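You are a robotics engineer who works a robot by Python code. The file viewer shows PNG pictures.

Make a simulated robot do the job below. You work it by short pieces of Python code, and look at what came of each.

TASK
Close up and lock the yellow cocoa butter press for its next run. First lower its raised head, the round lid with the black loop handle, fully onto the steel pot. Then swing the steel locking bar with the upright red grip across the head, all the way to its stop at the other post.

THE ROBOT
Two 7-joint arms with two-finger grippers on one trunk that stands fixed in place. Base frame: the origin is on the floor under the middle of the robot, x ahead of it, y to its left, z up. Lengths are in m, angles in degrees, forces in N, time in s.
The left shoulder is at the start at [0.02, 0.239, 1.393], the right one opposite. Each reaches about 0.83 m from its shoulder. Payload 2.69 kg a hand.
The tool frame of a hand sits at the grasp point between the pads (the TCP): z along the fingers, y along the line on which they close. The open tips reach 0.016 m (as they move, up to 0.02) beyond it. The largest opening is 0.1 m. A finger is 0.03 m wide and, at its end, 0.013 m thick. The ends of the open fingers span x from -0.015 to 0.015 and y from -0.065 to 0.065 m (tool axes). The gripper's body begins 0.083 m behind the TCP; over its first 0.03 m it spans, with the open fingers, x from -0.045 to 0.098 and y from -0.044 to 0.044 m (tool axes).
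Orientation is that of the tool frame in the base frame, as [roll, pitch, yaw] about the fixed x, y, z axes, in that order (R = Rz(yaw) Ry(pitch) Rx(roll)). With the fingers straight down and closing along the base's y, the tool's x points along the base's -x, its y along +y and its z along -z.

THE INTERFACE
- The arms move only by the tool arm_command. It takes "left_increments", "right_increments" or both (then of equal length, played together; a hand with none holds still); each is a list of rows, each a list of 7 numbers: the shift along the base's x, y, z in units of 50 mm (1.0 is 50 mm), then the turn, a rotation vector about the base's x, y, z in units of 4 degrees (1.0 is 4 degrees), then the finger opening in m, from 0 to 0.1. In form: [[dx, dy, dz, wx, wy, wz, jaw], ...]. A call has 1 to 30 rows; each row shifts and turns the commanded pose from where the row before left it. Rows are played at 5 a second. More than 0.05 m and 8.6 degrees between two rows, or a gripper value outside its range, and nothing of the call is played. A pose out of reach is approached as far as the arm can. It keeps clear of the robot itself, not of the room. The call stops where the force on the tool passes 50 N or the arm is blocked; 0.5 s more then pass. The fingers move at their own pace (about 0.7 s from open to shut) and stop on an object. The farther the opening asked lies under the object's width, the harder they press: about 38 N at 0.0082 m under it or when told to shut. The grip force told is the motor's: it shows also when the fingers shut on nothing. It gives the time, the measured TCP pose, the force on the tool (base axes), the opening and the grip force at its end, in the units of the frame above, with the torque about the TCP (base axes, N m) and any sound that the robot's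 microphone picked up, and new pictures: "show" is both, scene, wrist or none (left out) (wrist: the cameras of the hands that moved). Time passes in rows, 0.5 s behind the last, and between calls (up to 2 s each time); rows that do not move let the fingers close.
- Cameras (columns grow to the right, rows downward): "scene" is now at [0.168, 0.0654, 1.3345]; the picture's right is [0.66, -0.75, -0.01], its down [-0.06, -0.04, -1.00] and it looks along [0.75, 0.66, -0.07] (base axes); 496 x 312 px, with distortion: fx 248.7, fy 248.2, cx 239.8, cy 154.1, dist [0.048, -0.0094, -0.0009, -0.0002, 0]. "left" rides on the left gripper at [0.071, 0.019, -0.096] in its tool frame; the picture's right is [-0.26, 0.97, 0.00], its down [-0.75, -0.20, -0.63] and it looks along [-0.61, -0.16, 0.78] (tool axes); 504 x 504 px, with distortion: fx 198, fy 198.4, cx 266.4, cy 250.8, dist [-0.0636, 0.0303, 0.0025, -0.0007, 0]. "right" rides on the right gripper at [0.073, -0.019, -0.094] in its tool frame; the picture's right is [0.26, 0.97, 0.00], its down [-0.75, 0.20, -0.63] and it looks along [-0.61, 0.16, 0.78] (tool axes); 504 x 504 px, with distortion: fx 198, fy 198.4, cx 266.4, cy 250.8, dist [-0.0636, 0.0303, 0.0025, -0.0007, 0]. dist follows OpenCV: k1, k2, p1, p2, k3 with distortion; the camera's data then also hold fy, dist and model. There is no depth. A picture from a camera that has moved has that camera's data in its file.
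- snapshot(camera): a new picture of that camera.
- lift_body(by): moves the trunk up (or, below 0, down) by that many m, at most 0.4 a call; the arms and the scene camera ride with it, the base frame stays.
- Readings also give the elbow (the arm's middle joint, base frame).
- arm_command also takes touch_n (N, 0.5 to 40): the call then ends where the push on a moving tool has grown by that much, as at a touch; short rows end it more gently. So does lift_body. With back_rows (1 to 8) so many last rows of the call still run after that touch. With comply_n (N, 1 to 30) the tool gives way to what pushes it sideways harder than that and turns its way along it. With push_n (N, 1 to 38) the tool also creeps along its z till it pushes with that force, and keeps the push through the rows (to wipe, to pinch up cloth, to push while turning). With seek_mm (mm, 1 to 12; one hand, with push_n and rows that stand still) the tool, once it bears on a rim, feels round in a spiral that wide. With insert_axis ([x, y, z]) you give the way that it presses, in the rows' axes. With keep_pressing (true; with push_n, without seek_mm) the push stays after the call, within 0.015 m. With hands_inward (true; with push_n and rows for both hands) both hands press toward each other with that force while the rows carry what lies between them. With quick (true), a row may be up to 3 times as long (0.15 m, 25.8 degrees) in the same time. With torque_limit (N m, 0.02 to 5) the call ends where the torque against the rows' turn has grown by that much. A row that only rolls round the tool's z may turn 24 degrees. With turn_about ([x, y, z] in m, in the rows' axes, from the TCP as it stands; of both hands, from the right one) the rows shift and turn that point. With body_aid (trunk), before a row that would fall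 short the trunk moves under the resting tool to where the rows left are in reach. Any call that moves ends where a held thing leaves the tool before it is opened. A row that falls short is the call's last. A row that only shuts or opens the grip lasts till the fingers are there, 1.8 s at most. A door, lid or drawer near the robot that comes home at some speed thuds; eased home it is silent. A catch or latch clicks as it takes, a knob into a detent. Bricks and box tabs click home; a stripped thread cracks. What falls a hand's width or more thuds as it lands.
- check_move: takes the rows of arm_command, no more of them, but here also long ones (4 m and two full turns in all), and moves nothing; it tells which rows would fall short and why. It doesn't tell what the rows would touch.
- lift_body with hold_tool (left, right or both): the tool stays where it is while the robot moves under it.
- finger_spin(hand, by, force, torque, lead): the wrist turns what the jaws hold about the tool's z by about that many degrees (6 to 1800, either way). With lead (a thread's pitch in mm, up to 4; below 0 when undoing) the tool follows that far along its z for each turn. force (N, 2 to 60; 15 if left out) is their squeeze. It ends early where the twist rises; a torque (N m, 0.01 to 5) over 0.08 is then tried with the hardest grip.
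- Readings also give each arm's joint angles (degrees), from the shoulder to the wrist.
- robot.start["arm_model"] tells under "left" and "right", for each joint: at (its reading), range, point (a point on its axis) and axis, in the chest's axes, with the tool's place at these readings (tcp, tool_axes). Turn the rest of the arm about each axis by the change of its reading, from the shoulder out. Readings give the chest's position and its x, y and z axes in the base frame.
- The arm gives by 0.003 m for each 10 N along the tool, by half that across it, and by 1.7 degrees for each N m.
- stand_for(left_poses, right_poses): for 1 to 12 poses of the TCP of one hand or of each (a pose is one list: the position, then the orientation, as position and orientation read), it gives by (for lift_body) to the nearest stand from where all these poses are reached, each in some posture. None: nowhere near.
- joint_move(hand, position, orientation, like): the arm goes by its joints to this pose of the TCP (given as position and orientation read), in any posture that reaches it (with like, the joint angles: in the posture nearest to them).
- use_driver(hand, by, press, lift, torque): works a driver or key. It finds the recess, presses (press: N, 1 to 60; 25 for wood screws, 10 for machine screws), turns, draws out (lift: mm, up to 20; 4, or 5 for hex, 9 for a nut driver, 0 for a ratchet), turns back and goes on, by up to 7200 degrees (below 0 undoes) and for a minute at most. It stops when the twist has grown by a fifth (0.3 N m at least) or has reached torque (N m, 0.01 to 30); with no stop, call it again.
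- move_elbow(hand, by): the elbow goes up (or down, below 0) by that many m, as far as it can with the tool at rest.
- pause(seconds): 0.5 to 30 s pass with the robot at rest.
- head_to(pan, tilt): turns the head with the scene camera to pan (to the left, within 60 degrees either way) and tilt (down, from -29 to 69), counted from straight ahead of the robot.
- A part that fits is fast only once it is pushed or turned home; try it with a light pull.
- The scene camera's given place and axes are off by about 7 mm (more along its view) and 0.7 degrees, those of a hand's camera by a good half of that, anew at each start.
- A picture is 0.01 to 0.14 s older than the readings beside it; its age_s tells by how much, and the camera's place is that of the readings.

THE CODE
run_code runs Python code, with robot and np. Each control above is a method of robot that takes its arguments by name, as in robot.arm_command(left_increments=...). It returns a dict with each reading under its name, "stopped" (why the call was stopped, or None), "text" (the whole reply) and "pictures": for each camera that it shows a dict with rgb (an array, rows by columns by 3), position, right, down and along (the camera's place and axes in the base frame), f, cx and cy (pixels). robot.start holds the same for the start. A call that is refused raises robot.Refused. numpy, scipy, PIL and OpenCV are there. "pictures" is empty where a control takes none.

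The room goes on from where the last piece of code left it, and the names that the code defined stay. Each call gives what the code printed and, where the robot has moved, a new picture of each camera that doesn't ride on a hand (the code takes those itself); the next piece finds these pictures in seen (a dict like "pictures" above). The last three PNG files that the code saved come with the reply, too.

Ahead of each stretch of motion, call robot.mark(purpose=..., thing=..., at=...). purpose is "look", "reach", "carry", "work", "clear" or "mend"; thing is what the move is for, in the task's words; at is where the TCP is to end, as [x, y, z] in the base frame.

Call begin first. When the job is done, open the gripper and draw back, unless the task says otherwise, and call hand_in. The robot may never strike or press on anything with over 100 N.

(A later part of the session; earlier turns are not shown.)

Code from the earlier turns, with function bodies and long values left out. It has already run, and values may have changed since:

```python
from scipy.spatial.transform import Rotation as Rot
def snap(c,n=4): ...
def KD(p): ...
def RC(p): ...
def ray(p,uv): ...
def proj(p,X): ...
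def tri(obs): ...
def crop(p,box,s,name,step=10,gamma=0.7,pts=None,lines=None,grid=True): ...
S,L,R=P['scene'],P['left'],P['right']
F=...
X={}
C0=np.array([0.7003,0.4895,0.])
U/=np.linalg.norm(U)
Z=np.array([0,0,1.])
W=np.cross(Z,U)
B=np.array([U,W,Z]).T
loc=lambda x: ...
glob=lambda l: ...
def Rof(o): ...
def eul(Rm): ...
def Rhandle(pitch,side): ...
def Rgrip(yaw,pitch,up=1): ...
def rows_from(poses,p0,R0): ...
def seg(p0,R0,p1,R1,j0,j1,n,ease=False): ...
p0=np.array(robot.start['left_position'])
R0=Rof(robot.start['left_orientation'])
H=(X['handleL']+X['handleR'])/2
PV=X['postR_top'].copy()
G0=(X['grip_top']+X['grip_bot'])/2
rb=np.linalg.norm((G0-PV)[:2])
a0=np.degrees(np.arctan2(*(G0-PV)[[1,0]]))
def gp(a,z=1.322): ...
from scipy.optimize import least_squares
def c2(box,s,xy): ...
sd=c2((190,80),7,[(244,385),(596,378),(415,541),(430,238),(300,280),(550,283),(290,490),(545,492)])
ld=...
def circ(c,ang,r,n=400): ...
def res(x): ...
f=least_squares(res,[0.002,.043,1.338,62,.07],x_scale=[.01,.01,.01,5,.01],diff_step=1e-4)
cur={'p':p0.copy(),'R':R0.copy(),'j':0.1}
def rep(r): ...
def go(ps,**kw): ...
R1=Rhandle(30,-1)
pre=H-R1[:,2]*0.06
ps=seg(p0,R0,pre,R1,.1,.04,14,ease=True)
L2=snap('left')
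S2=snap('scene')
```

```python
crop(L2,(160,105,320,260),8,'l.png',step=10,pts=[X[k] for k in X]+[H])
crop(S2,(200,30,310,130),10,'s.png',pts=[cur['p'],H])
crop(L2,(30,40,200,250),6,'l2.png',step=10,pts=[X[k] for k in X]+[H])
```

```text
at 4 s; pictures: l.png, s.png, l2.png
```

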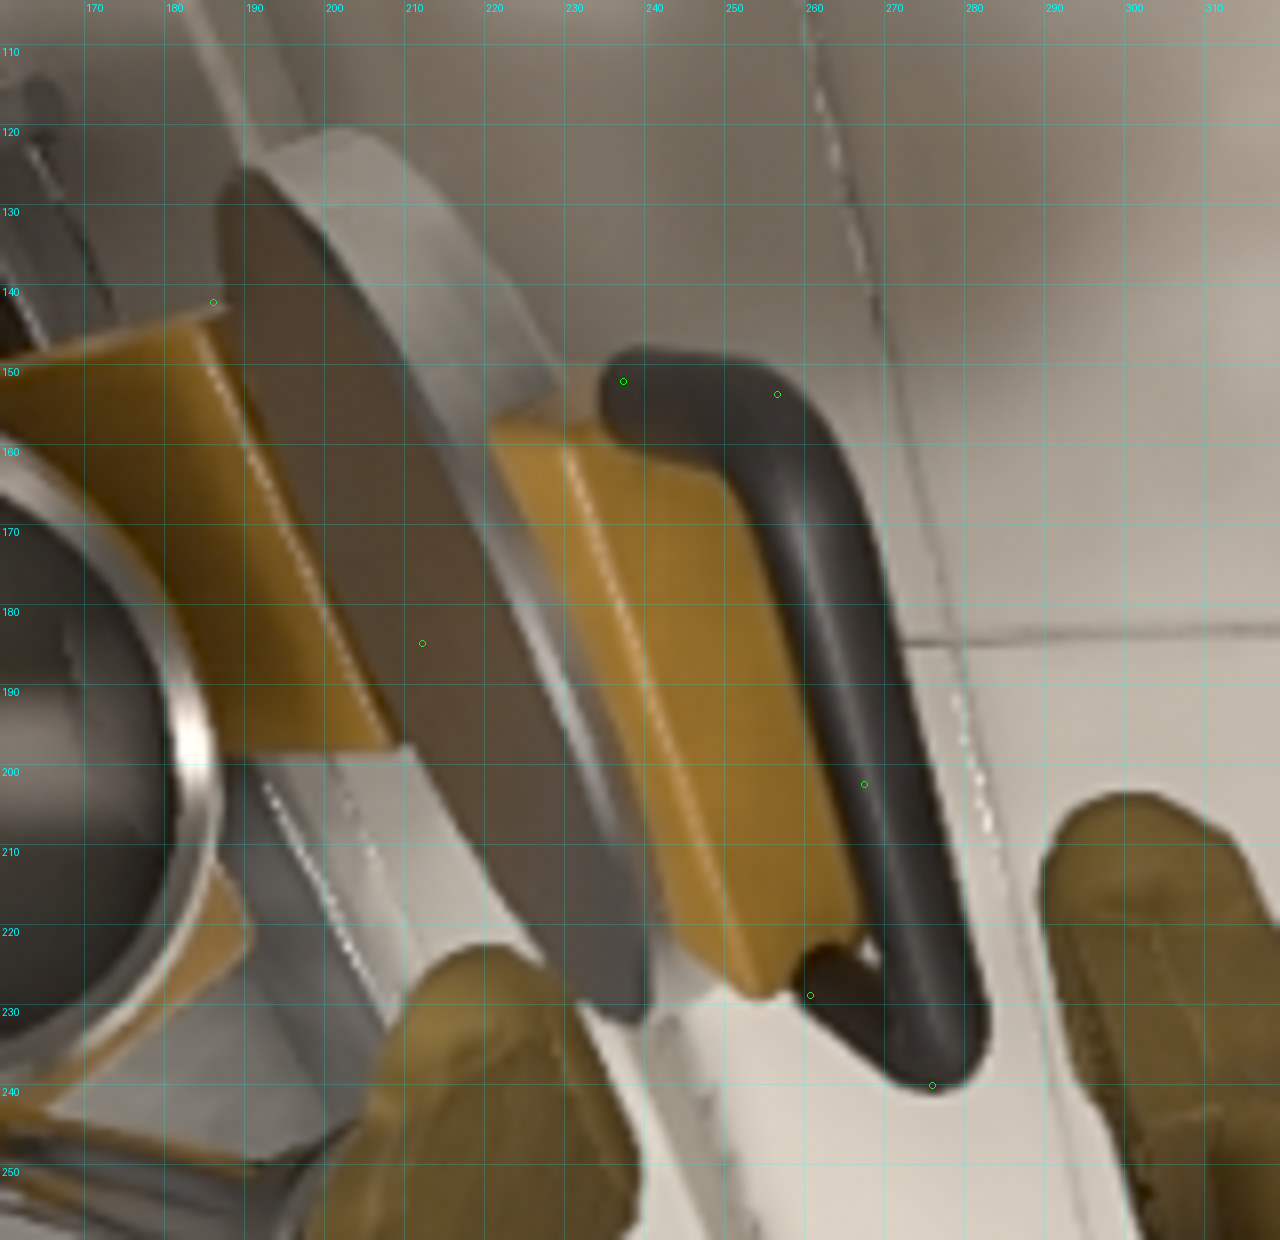

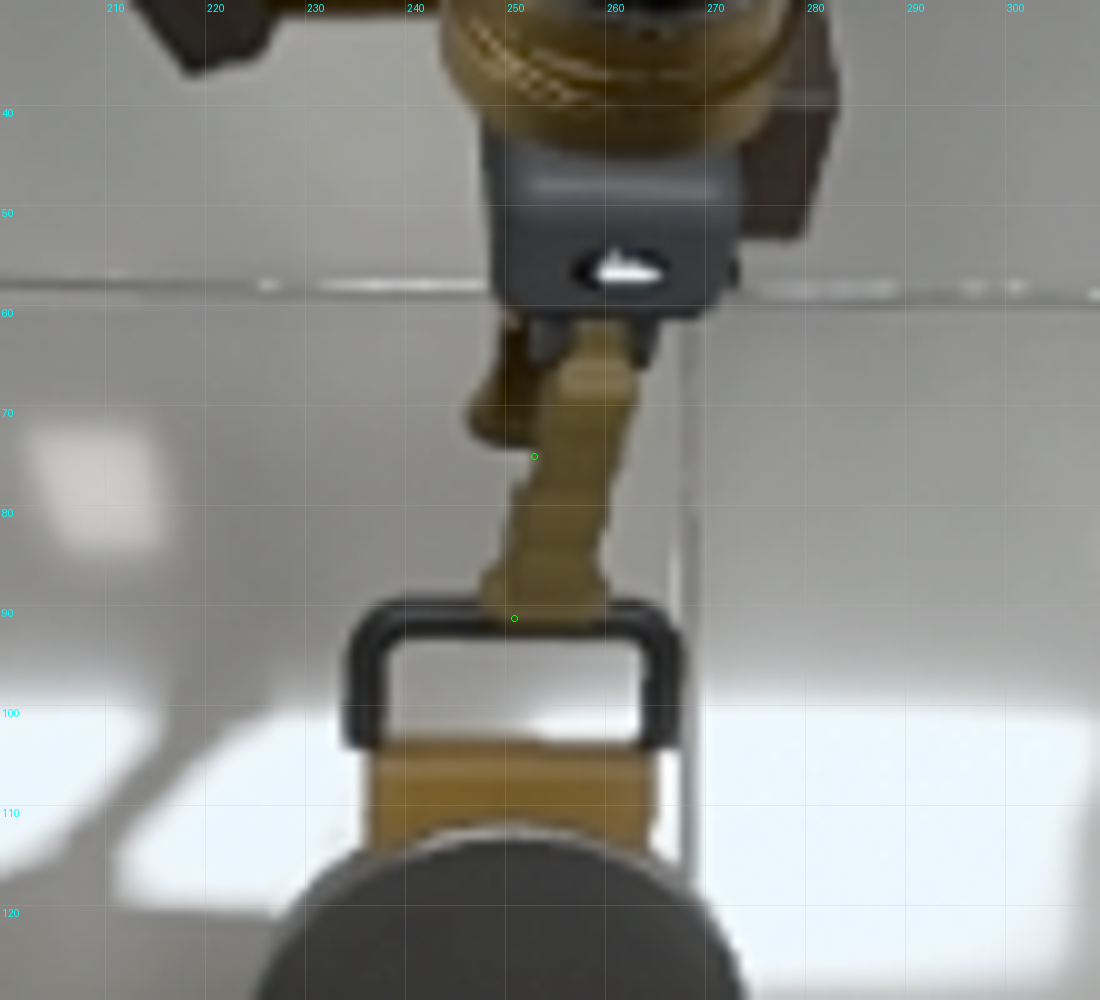

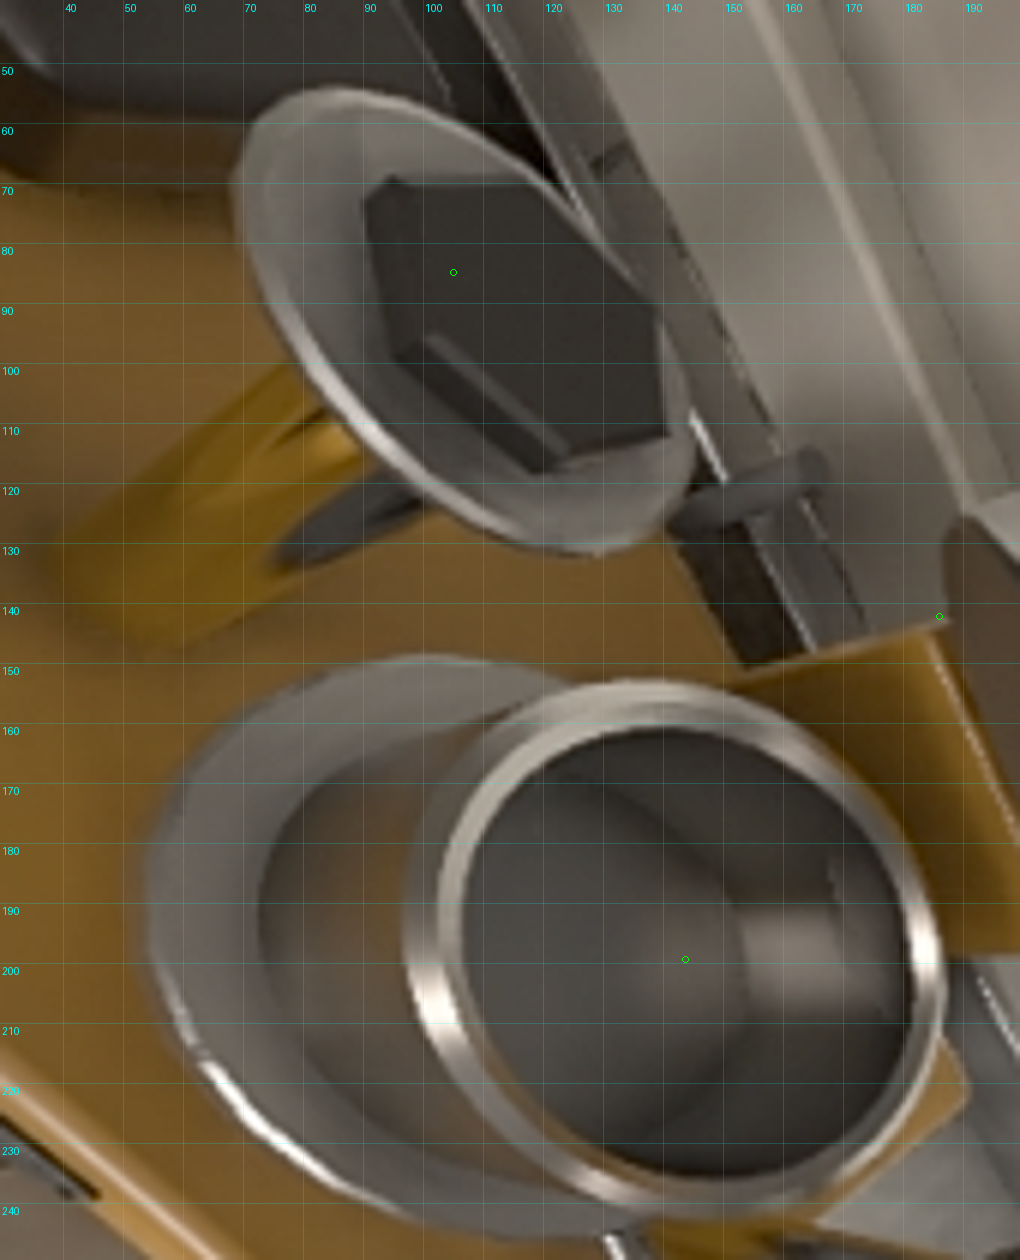

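```python
F['postL_top']=[(S,(208.4,145.6)),(L,(334.5,244.3)),(R,(409.3,304.7)),(L2,(118.5,92))]
F['handleL']=[(S,(236.5,91.6)),(L,(326,308.5)),(L2,(257,156.5))]
F['handleR']=[(S,(266.2,91.6)),(L,(302.3,325.5)),(L2,(278.5,238.5))]
F['handle_baseL']=[(S,(236,104)),(L,(327.5,299.5)),(L2,(240,154))]
F['handle_baseR']=[(S,(265.5,104.5)),(L,(306,317)),(L2,(263,227))]
for k in ['postL_top','postR_top','handleL','handleR','handle_baseL','handle_baseR']:
    X[k],e=tri(F[k]);print(k,X[k],loc(X[k]),e)
def hdir(p,a,b):
    n=np.cross(ray(p,a)[1],ray(p,b)[1]);d=np.cross(n,Z);d*=np.sign(d@U);return np.degrees(np.arctan2(d[1],d[0]))
d=X['postR_top']-X['postL_top'];print('posts',np.degrees(np.arctan2(d[1],d[0])),np.linalg.norm(d))
print('col edge',hdir(L2,(184.5,146.5),(208.3,197)))
print('arm edge',hdir(L2,(230.3,160.5),(252.5,225)))
print('handle',hdir(L2,(263.3,180),(274.3,220)))
print('base front L',hdir(L,(253.5,238),(321,136)))
print('base front L2',hdir(L2,(0,192),(108,286)))
# pot rim
pr=c2((30,40),6,[(640,679),(948,985),(700,1220),(403,920),(480,745),(850,765),(860,1165),(480,1120)])
def res(x):
    C=circ(x[:3],0,x[3],4000);o=[]
    for p,pts in((L2,pr),(L,c2((200,200),8,[(650,430),(993,420),(800,569),(840,305)])),(S,[(226.6,173.3),(274.3,173.3),(250,177),(250,169.8)])):
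        q=proj(p,C);o+=[np.min(np.linalg.norm(q-np.array(u),axis=1)) for u in pts]
    return o
fp=least_squares(res,[0.001,.001,1.23,.07],diff_step=1e-3);print(fp.x,fp.fun)
ld2=c2((160,105),8,[(245,167),(216,225),(232,330),(290,500),(412,745),(520,915),(630,1023),(650,950),(560,665),(440,415),(330,245)])
def res(x):
    C=circ(x[:3],x[3],x[4],4000);o=[]
    for p,pts in((S,sd),(L,ld),(L2,ld2)):
        q=proj(p,C);o+=[np.min(np.linalg.norm(q-np.array(u),axis=1)) for u in pts]
    return o
f=least_squares(res,[0.002,.043,1.338,62,.07],x_scale=[.01,.01,.01,5,.01],diff_step=1e-4);print(f.x,f.fun)
```

```text
postL_top [0.6223 0.5726 1.3099] [-0.1138  0.0052  1.3099] [[0.5, -0.2], [0.9, -0.7], [-1.6, 0.9], [-6.0, -5.1]]
postR_top [0.7834 0.4075 1.3082] [ 0.1167 -0.0009  1.3082] [[-0.0, -0.1], [0.0, -0.1], [-0.1, 0.0]]
handleL [0.6723 0.514  1.4523] [-0.0372 -0.002   1.4523] [[0.1, 0.1], [-0.0, 0.5], [-1.2, -0.9]]
handleR [0.7267 0.4574 1.4518] [ 0.0413 -0.0046  1.4518] [[-0.3, 0.2], [0.4, 0.6], [-1.1, 1.3]]
handle_baseL [0.6833 0.5248 1.4227] [-0.0368  0.0135  1.4227] [[0.5, -0.3], [0.7, 0.3], [-2.2, -0.1]]
handle_baseR [0.742  0.4693 1.4211] [0.044  0.0146 1.4211] [[0.1, -0.2], [0.7, 0.1], [-1.1, 1.1]]
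posts -45.72085532417818 0.23062994484861504
col edge -44.22457181569696
arm edge -45.49763945059053
handle -44.704139190117466
base front L -44.930105816347954
base front L2 -45.96772547017857
[0.0052 0.0084 1.2303 0.0658] [0.4427 0.3208 0.2358 0.5172 0.9883 0.3867 0.6356 0.5923 1.4102 1.1519 0.0448 0.2352 2.2887 1.1586 0.1042 0.2301]
[ 0.0043  0.0483  1.3341 60.7254  0.073 ] [0.7322 0.1951 0.0811 0.6207 0.6019 0.881  0.3931 0.2911 1.6858 1.7397 1.4391 0.6329 0.0148 0.6706 0.8368 1.0035 1.9366 1.7769 0.561  0.0923 1.4721 0.3593
 0.2974 0.084  0.1113 0.0253 0.0787 0.6468 1.1624 1.078 ]
at 4 s; pictures: none, as the robot has not moved
```

```python
def adj(p,d):
    q=dict(p);Rm=RC(p);q['position']=np.array(p['position'])+Rm.T@d[:3];M=Rot.from_rotvec(d[3:]).as_matrix()@Rm
    q['right'],q['down'],q['along']=M;return q
def sdist(q,u):
    u=np.array(u);i=np.argmin(np.linalg.norm(q[:-1]-u,axis=1));t=q[i+1]-q[i-1 if i>0 else 0];t/=np.linalg.norm(t);return t[0]*(u-q[i])[1]-t[1]*(u-q[i])[0]
names=['cx','cy','hd','ph','pz','potz','potr','hw','hz','ang','hr','ho','hh','dr','gx','gy','gzt','gzb','potw']
x0=[.703,.491,-45.2,.115,1.309,1.231,.066,.11,1.247,60.5,.236,0,.04,.073,.743,.244,1.348,1.283,0]
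def model(x):
    m=dict(zip(names,x));h=np.radians(m['hd']);u=np.array([np.cos(h),np.sin(h),0]);w=np.cross(Z,u);c=np.array([m['cx'],m['cy'],0])
    a=np.radians(m['ang']);e=-w*np.cos(a)+Z*np.sin(a);n=w*np.sin(a)+Z*np.cos(a)
    m.update(u=u,w=w,c=c,e=e,n=n,hinge=c+w*m['hw']+Z*m['hz']);m['H']=m['hinge']+e*m['hr']+n*m['ho'];return m
t=np.linspace(0,2*np.pi,1500)
def res(x):
    m=model(x);d=x[len(names):].reshape(3,6);u,w,c,e,n=[m[k] for k in 'uwcen']
    cam={id(S):adj(S,d[0]),id(L):adj(L,d[1]),id(L2):adj(L2,d[1]),id(R):adj(R,d[2])}
    pts={'postL_top':c-u*m['ph']+Z*m['pz'],'postR_top':c+u*m['ph']+Z*m['pz'],'handleL':m['H']-u*m['hh'],'handleR':m['H']+u*m['hh'],'grip_top':[m['gx'],m['gy'],m['gzt']],'grip_bot':[m['gx'],m['gy'],m['gzb']]}
    o=[]
    for k,Xk in pts.items():
        for p,uv in F[k]: o+=list((proj(cam[id(p)],Xk)[0]-uv)/(1.5 if p is L2 else .7))
    Cp=c+w*m['potw']+Z*m['potz']+m['potr']*(np.outer(np.cos(t),u)+np.outer(np.sin(t),w))
    for p,ps in((L2,pr),(L,c2((200,200),8,[(650,430),(993,420),(800,569),(840,305)])),(S,[(226.6,173.3),(274.3,173.3),(250,177),(250,169.8)])):
        q=proj(cam[id(p)],Cp);o+=[sdist(q,a)/.7 for a in ps]
    Cd=m['hinge']+e*(m['hw']-m['potw'])+n*(m['potz']+.002-m['hz'])+m['dr']*(np.outer(np.cos(t),u)+np.outer(np.sin(t),e))
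    for p,ps in((S,sd),(L,ld),(L2,ld2)):
        q=proj(cam[id(p)],Cd);o+=[sdist(q,a)/.7 for a in ps]
    o+=list((proj(cam[id(S)],m['hinge'])[0]-(247.5,163))/.4)
    q=proj(cam[id(L)],m['hinge']+np.outer(np.linspace(-.08,0,50),u));o.append(sdist(q,(338.3,262.3))/1.)
    q=proj(cam[id(L2)],m['H']+np.outer(np.linspace(-.05,.05,50),u));o+=[sdist(q,(263.3,180))/.5,sdist(q,(274.3,220))/.5]
    for p,a,b in[(L,(253.5,238),(321,136)),(L2,(0,192),(108,286))]: o.append((hdir(cam[id(p)],a,b)-m['hd'])/.7)
    o+=list(d[0,:3]/.005)+list(d[0,3:]/np.radians(.45))+list(d[1:,:3].ravel()/.0028)+list(d[1:,3:].ravel()/np.radians(.25))
    return np.array(o)
fb=least_squares(res,x0+[0]*18,x_scale='jac',loss='soft_l1');M=model(fb.x)
print({k:np.round(v,4) for k,v in M.items()});print(fb.x[len(names):].reshape(3,6));print(np.round(fb.fun,1))
```

```text
{'cx': np.float64(0.707), 'cy': np.float64(0.4906), 'hd': np.float64(-45.3177), 'ph': np.float64(0.1164), 'pz': np.float64(1.3088), 'potz': np.float64(1.2321), 'potr': np.float64(0.0661), 'hw': np.float64(0.1074), 'hz': np.float64(1.2481), 'ang': np.float64(60.8074), 'hr': np.float64(0.2333), 'ho': np.float64(0.0011), 'hh': np.float64(0.0402), 'dr': np.float64(0.0734), 'gx': np.float64(0.7466), 'gy': np.float64(0.2429), 'gzt': np.float64(1.3492), 'gzb': np.float64(1.2841), 'potw': np.float64(0.0012), 'u': array([ 0.7032, -0.711 ,  0.    ]), 'w': array([ 0.711 ,  0.7032, -0.    ]), 'c': array([0.707 , 0.4906, 0.    ]), 'e': array([-0.3468, -0.343 ,  0.873 ]), 'n': array([0.6207, 0.6139, 0.4877]), 'hinge': array([0.7834, 0.5662, 1.2481]), 'H': array([0.7031, 0.4868, 1.4523])}
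[[ 0.0021 -0.0008  0.0013  0.0006 -0.0008  0.0073]
 [ 0.0006  0.0016 -0.0046 -0.0011 -0.0018 -0.    ]
 [-0.0009  0.0014  0.001   0.0019  0.0028 -0.0018]]
[ 0.1  0.1 -0.2 -0.8 -1.2  0.3  0.1 -0.3  0.   0.2 -0.2  0.6  0.4  0.3 -0.3  0.4 -0.8 -0.   0.1  0.1 -0.   0.6  0.1  0.8  0.4  0.1  0.1  0.1 -0.1  0.1  0.1
  0.   0.  -0.1  0.2  0.2  0.  -0.3  0.4  0.4  0.1 -0.3 -1.4  0.3 -0.7  1.4  0.5 -0.3  0.6 -0.4  0.9 -1.   0.3 -0.1 -0.1  0.2 -0.3 -0.9  0.1 -0.6 -1.3  0.3
  0.6  0.5  0.2 -0.7 -1.4 -2.  -0.1 -0.2 -1.3 -0.9  0.5  0.3  0.2  1.   1.1 -0.1 -0.8 -0.1  0.4  0.1  0.3  0.1 -0.2  0.1  0.4  0.3 -0.4  0.6 -0.8  0.4 -0.2
  0.3  0.1 -0.1  0.9  0.2  0.6 -1.6 -0.3  0.5  0.3 -0.2 -0.4 -0.   0.4  0.6 -0.4]
at 4 s; pictures: none, as the robot has not moved
```

```python
U,W,C0=M['u'],M['w'],M['c'];B=np.array([U,W,Z]).T
dS,dL=fb.x[len(names):].reshape(3,6)[:2]
H=M['H'];R1=Rhandle(30,-1);tg=H-R1[:,2]*0.001
robot.mark(purpose='reach',thing='black loop handle of the press head',at=tg.tolist())
ps=seg(cur['p'],cur['R'],tg,R1,.03,.03,5,ease=True)+[(tg,R1,0.004)]
r=go(ps)
L3=snap('left');crop(L3,(130,80,400,330),4,'l.png',step=50,pts=[H])
```

```text
stopped None
time 6.6
left_position [0.7033, 0.4868, 1.4517]
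left_orientation [120.0, 0.1, 134.7]
left_force [0.0, 0.9, 1.5]
left_ft_torque [0.01, -0.01, -0.02]
left_gripper_width 0.0036
left_grip_force 0.8
left_joint angles [128.0, -7.0, -44.3, 58.0, 11.6, -25.8, -59.6]
left_elbow [0.2868, 0.2204, 1.5737]
loc [ 0.0001 -0.0053  1.4517] F [-0.6399  0.6329  1.5   ]
{"left joints allow a turn about the tool's z of": [140.0, -250.0], 'trunk travel left (down, up)': [-0.62, 0.07], 'chest position': [0.0232, 0.0009, 1.3924], 'chest axes': [[0.9999, 0.0001, -0.0172], [-0.0001, 1.0, -0.0002], [0.0172, 0.0002, 0.9999]], 'head pan, tilt': [41.0, 3.4]}
at 7 s; pictures: scene, l.png
```

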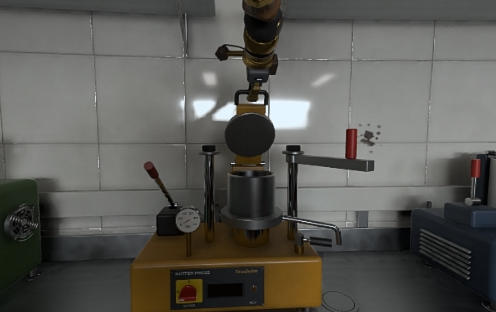

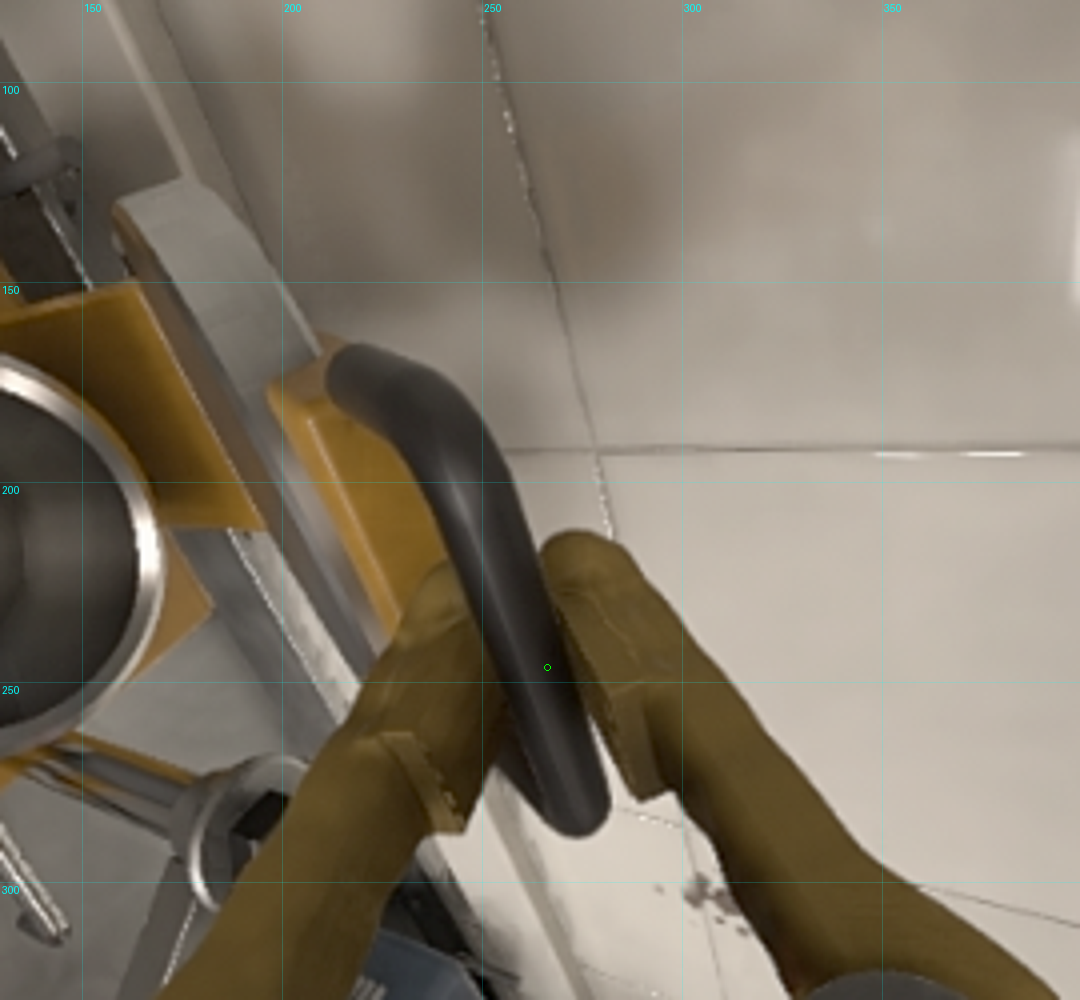

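```python
r=go([(cur['p'],cur['R'],0.0)])
L3=snap('left');crop(L3,(130,80,400,330),4,'l.png',step=50,pts=[H])
```

```text
stopped None
time 7.5
left_position [0.7035, 0.4856, 1.4518]
left_orientation [120.2, -0.3, 134.9]
left_force [-4.0, 0.8, -0.4]
left_ft_torque [0.05, 0.05, 0.03]
left_gripper_width 0.0018
left_grip_force 35.4
left_joint angles [127.8, -7.0, -44.4, 57.5, 11.6, -26.4, -59.4]
left_elbow [0.2879, 0.2193, 1.5725]
loc [ 0.0011 -0.006   1.4518] F [-3.3815 -2.2815 -0.4   ]
{"left joints allow a turn about the tool's z of": [140.0, -250.0], 'trunk travel left (down, up)': [-0.62, 0.07], 'chest position': [0.0226, 0.0016, 1.393], 'chest axes': [[0.9999, 0.0001, -0.0169], [-0.0001, 1.0, -0.0004], [0.0169, 0.0004, 0.9999]], 'head pan, tilt': [41.0, 3.4]}
at 8 s; pictures: scene, l.png
```

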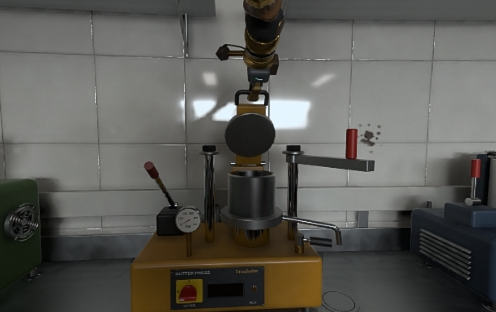

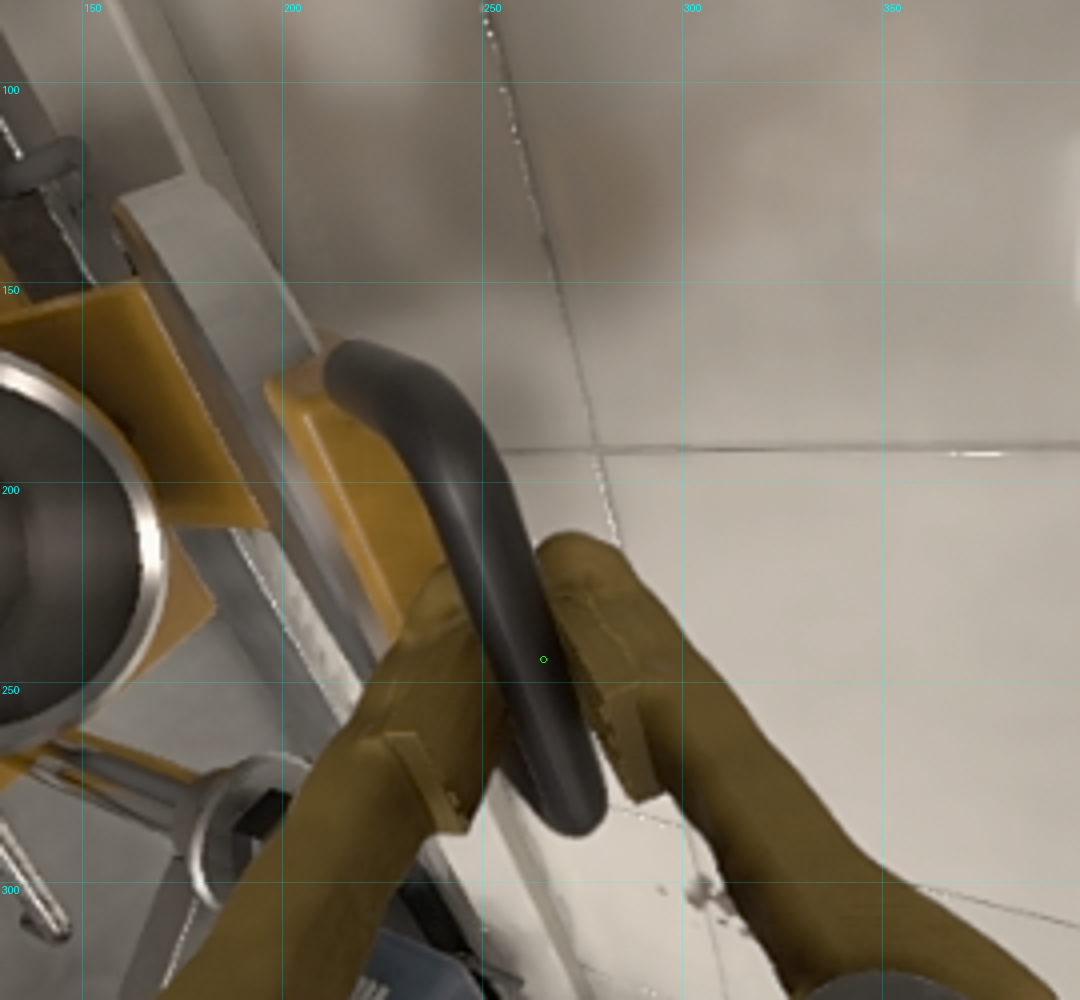

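```python
HG=M['hinge']
def hp(a,r=M['hr']): return HG+r*(-W*np.cos(np.radians(a))+Z*np.sin(np.radians(a)))
aS=61.05;n=20;ps=[]
for i in range(1,n+1):
    t=i/n;t=t-0.6*np.sin(2*np.pi*t)/(2*np.pi)
    Rm=Rhandle(30+(5-30)*t,-1);ps.append((hp(aS+(5-aS)*t)-Rm[:,2]*.001+U*.0005,Rm,0.0))
Rm=Rhandle(3,-1)
ck=robot.check_move(left_increments=rows_from(ps+[(hp(-3),Rm,0.)],cur['p'],cur['R']))['text'];print(ck)
if ck.startswith('every'):
    robot.mark(purpose='work',thing='press head, lowered onto the steel pot',at=hp(0).tolist())
    r=go(ps,comply_n=10);print('aim',ps[-1][0],eul(ps[-1][1]))
    L4=snap('left');S4=snap('scene');crop(L4,(0,0,504,504),2,'l.png',step=50);crop(S4,(170,100,390,240),6,'s.png')
```

```text
every row is in reach
stopped None
time 10.4
left_position [0.6672, 0.4506, 1.4122]
left_orientation [112.5, 0.0, 134.3]
left_force [2.8, 3.1, 0.2]
left_ft_torque [0.06, -0.04, -0.03]
left_gripper_width 0.0011
left_grip_force 34.4
left_joint angles [130.6, -19.4, -43.1, 83.3, -13.9, -4.6, -28.0]
left_elbow [0.2668, 0.151, 1.5783]
loc [ 0.0005 -0.0565  1.4122] F [-0.2353  4.1707  0.2   ]
{'left hand out of reach, approached as far as the arm can': "row 8 (row 8: the arm would meet the robot's body; short by 0.013 m and 1.0 degrees)", "left joints allow a turn about the tool's z of": [190.0, 0.0], 'trunk travel left (down, up)': [-0.62, 0.07], 'chest position': [0.0245, 0.0007, 1.3935], 'chest axes': [[0.9998, 0.0, -0.0179], [-0.0001, 1.0, -0.0008], [0.0179, 0.0008, 0.9998]], 'head pan, tilt': [41.0, 3.4]}
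aim [0.6178 0.4017 1.2685] [ 95.       0.     134.6823]
at 10 s; pictures: scene, l.png, s.png
```

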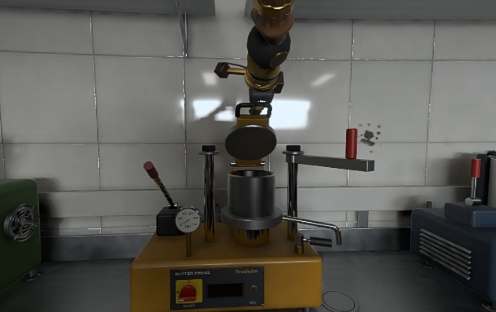

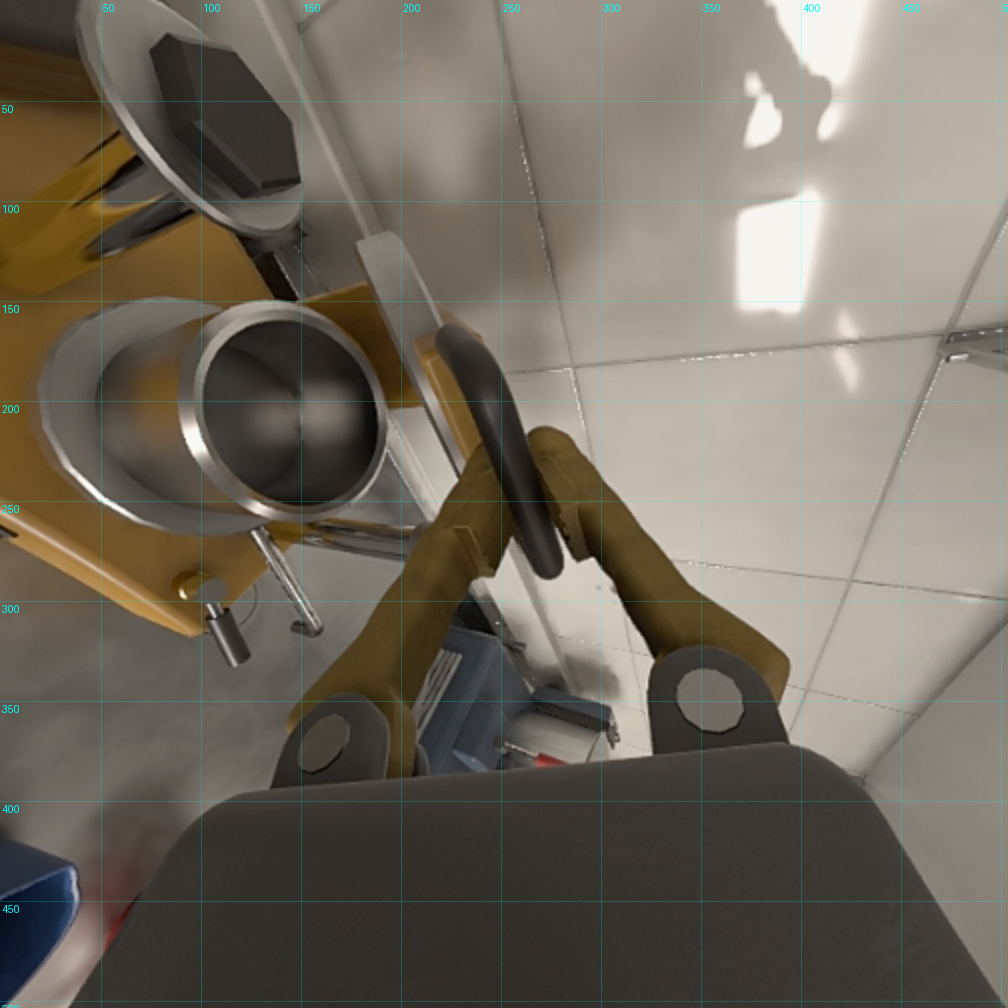

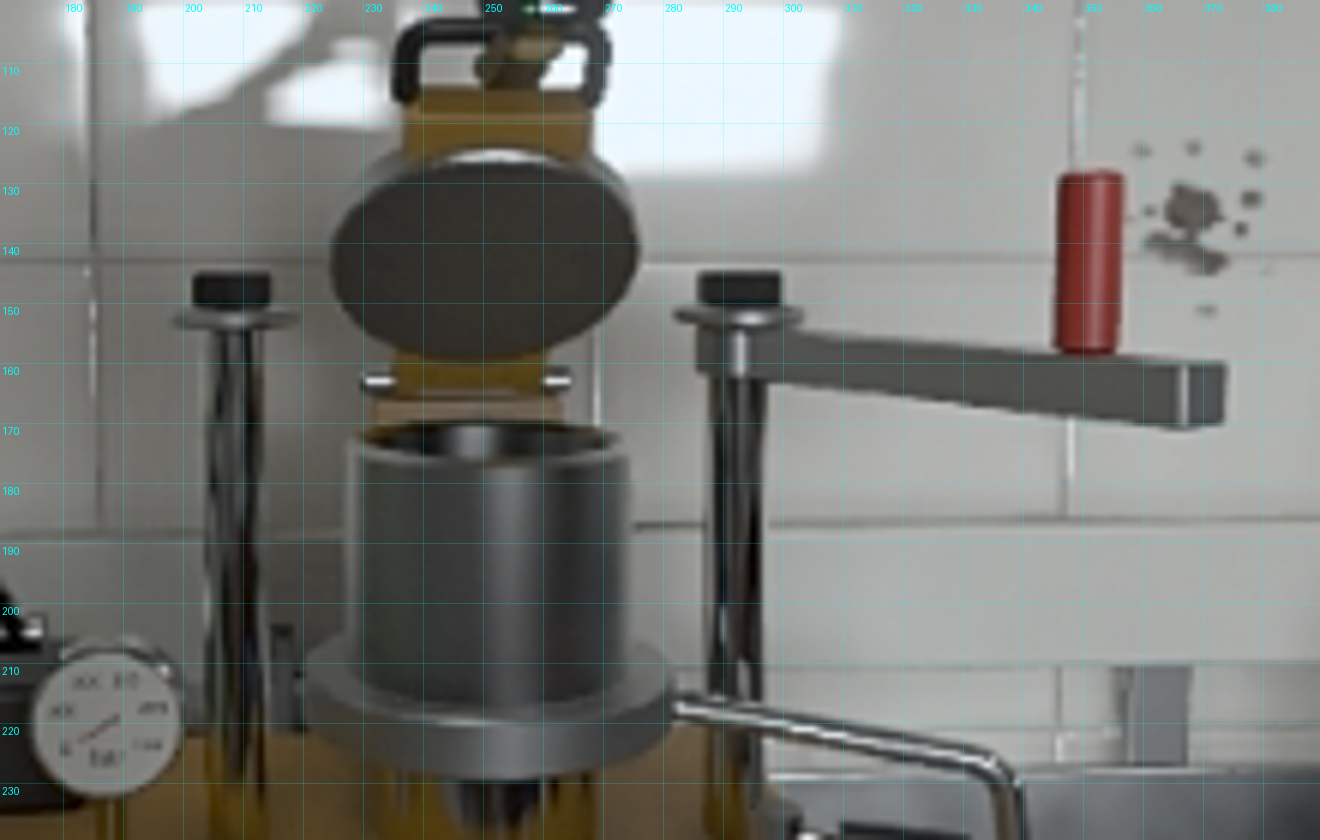

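```python
d=cur['p']-HG;aS=np.degrees(np.arctan2(d[2],-d@W));rS=np.hypot(d[2],d@W);print(aS,rS)
def arc(pe,aE=5,n=15):
    ps=[]
    for i in range(1,n+1):
        t=i/n;t=t-0.5*np.sin(2*np.pi*t)/(2*np.pi)
        Rm=Rhandle(22.5+(pe-22.5)*t,-1);ps.append((hp(aS+(aE-aS)*t,rS+(0.2333-rS)*t)+U*.0005,Rm,0.0))
    return ps
for pe in (-10,0,5,15,25):
    ps=arc(pe);print(pe,robot.check_move(left_increments=rows_from(ps+[(hp(-3),ps[-1][1],0.)],cur['p'],cur['R']))['text'])
```

```text
45.03508354176782 0.23192293132341113
-10 every row is in reach
0 every row is in reach
5 every row is in reach
15 every row is in reach
25 every row is in reach
at 10 s; pictures: scene
```

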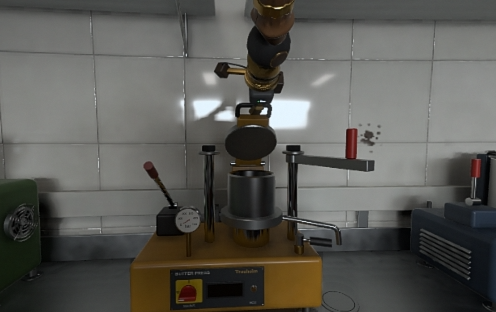

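```python
robot.mark(purpose='work',thing='press head, lowered onto the steel pot',at=hp(0).tolist())
ps=arc(5,aE=4.5)
r=go(ps);print('aim',ps[-1][0],eul(ps[-1][1]))
L4=snap('left');S4=snap('scene');crop(L4,(0,0,504,504),2,'l.png',step=50);crop(S4,(170,100,390,240),6,'s.png')
```

```text
stopped None
time 15.2
left_position [0.6248, 0.4074, 1.2706]
left_orientation [94.8, 0.2, 134.8]
left_force [13.6, 10.8, -0.4]
left_ft_torque [0.17, -0.06, 0.12]
left_gripper_width 0.0
left_grip_force 33.3
left_joint angles [123.9, -7.4, -10.9, 99.7, -129.3, -59.8, 80.9]
left_elbow [0.3014, 0.2047, 1.5487]
loc [ 0.0014 -0.117   1.2706] F [ 1.8842 17.2641 -0.4   ]
{"left joints allow a turn about the tool's z of": [50.0, -140.0], 'trunk travel left (down, up)': [-0.62, 0.07], 'chest position': [0.0278, 0.0032, 1.3923], 'chest axes': [[0.9998, 0.0, -0.0197], [0.0, 1.0, -0.0018], [0.0197, 0.0018, 0.9998]], 'head pan, tilt': [41.0, 3.4]}
aim [0.6184 0.4023 1.2664] [ 95.       0.     134.6823]
at 15 s; pictures: scene, l.png, s.png
```

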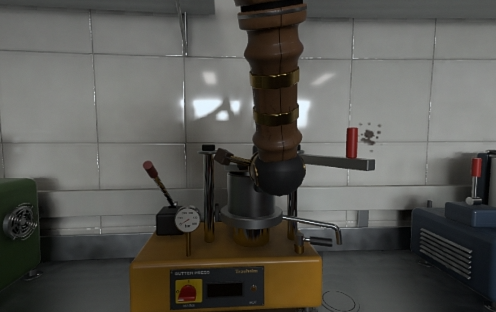

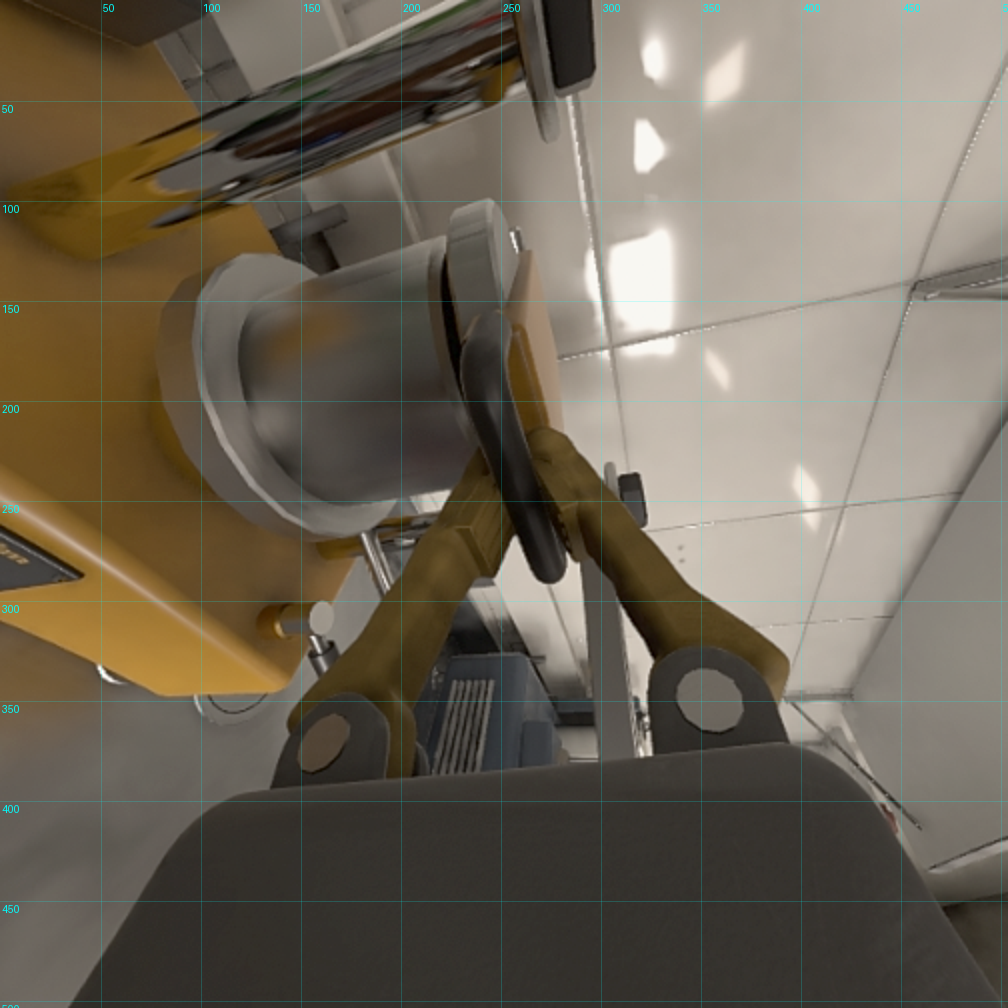

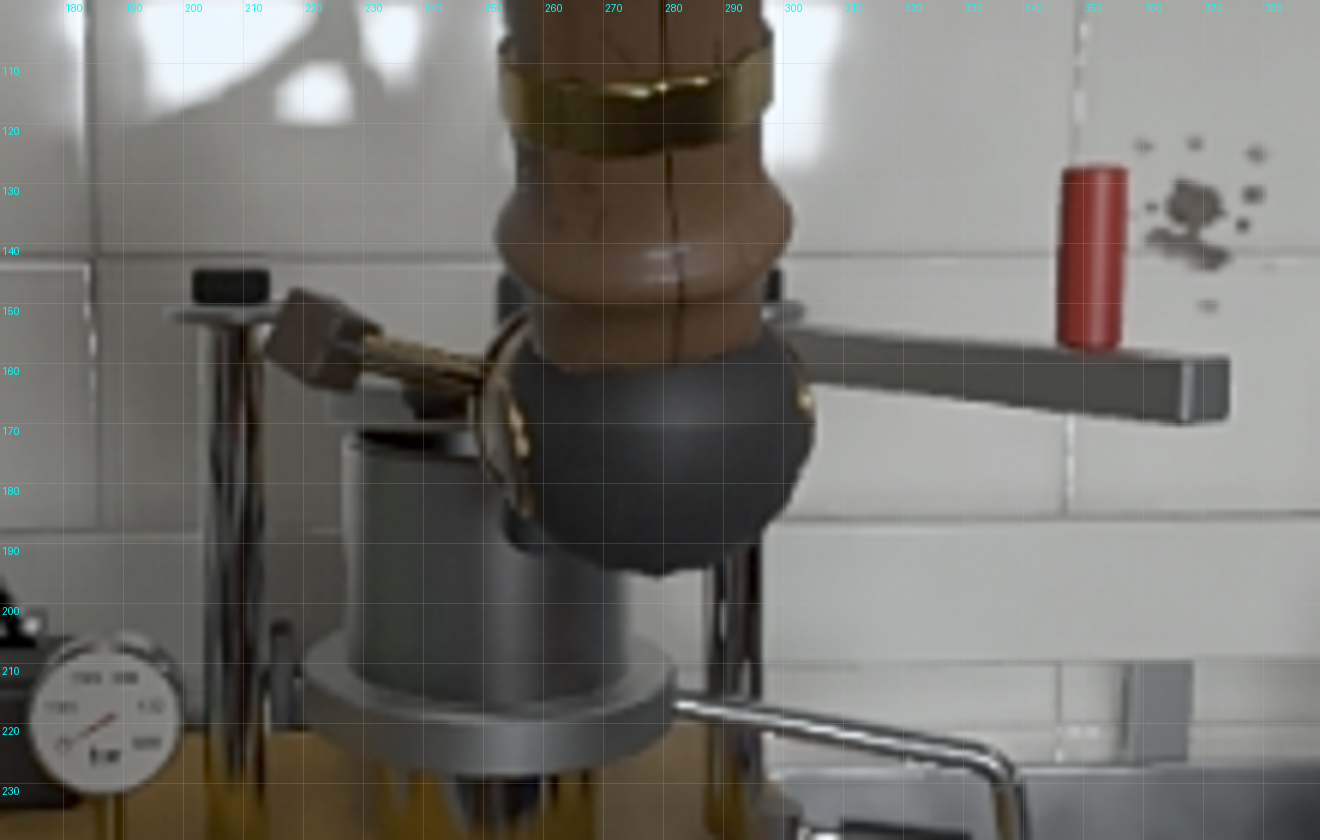

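```python
def rel(ds,j,**kw):
    p=cur['p'].copy();ps=[]
    for d in ds: p=p+d;ps.append((p,cur['R'],j))
    return go(ps,**kw)
robot.mark(purpose='work',thing='press head, lowered onto the steel pot',at=glob([0.001,-0.114,1.247]).tolist())
r=rel([W*.0025-Z*.005]*2,0.0)
r=rel([-Z*.003]*8,0.0,touch_n=8)
L5=snap('left');S5=snap('scene');crop(L5,(170,70,330,300),5,'l.png',step=50);crop(S5,(190,130,290,210),10,'s.png')
```

```text
stopped None
time 16.0
left_position [0.6237, 0.4067, 1.258]
left_orientation [94.8, 0.1, 134.8]
left_force [5.2, 5.8, 0.1]
left_ft_torque [0.09, -0.05, 0.11]
left_gripper_width 0.0
left_grip_force 33.1
left_joint angles [122.0, -7.1, -11.0, 98.5, -129.4, -60.1, 81.4]
left_elbow [0.3078, 0.2048, 1.5387]
loc [ 0.0011 -0.1183  1.258 ] F [-0.4674  7.7757  0.1   ]
{"left joints allow a turn about the tool's z of": [50.0, -130.0], 'trunk travel left (down, up)': [-0.62, 0.07], 'chest position': [0.0244, 0.0009, 1.3932], 'chest axes': [[0.9998, 0.0, -0.0182], [0.0, 1.0, -0.0009], [0.0182, 0.0009, 0.9998]], 'head pan, tilt': [41.0, 3.4]}
stopped stopped in row 5 (left hand): the force on the tool changed by as much as was asked; the commanded pose now lies on the row's line, as far along as the tool got
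time 17.4
left_position [0.6247, 0.4078, 1.2538]
left_orientation [94.8, 0.3, 134.8]
left_force [1.6, 2.2, 0.1]
left_ft_torque [0.04, 0.07, 0.08]
left_gripper_width 0.0
left_grip_force 33.2
left_joint angles [121.1, -7.2, -11.3, 98.0, -129.6, -60.3, 82.1]
left_elbow [0.3104, 0.2015, 1.5349]
loc [ 0.001  -0.1168  1.2538] F [-0.4392  2.6846  0.1   ]
{"left joints allow a turn about the tool's z of": [60.0, -130.0], 'trunk travel left (down, up)': [-0.62, 0.07], 'chest position': [0.0241, 0.0005, 1.3928], 'chest axes': [[0.9998, 0.0, -0.0177], [0.0, 1.0, -0.0004], [0.0177, 0.0004, 0.9998]], 'head pan, tilt': [41.0, 3.4], 'stopped in row 5 (left hand)': "the force on the tool changed by as much as was asked; the commanded pose now lies on the row's line, as far along as the tool got"}
at 17 s; pictures: scene, l.png, s.png
```

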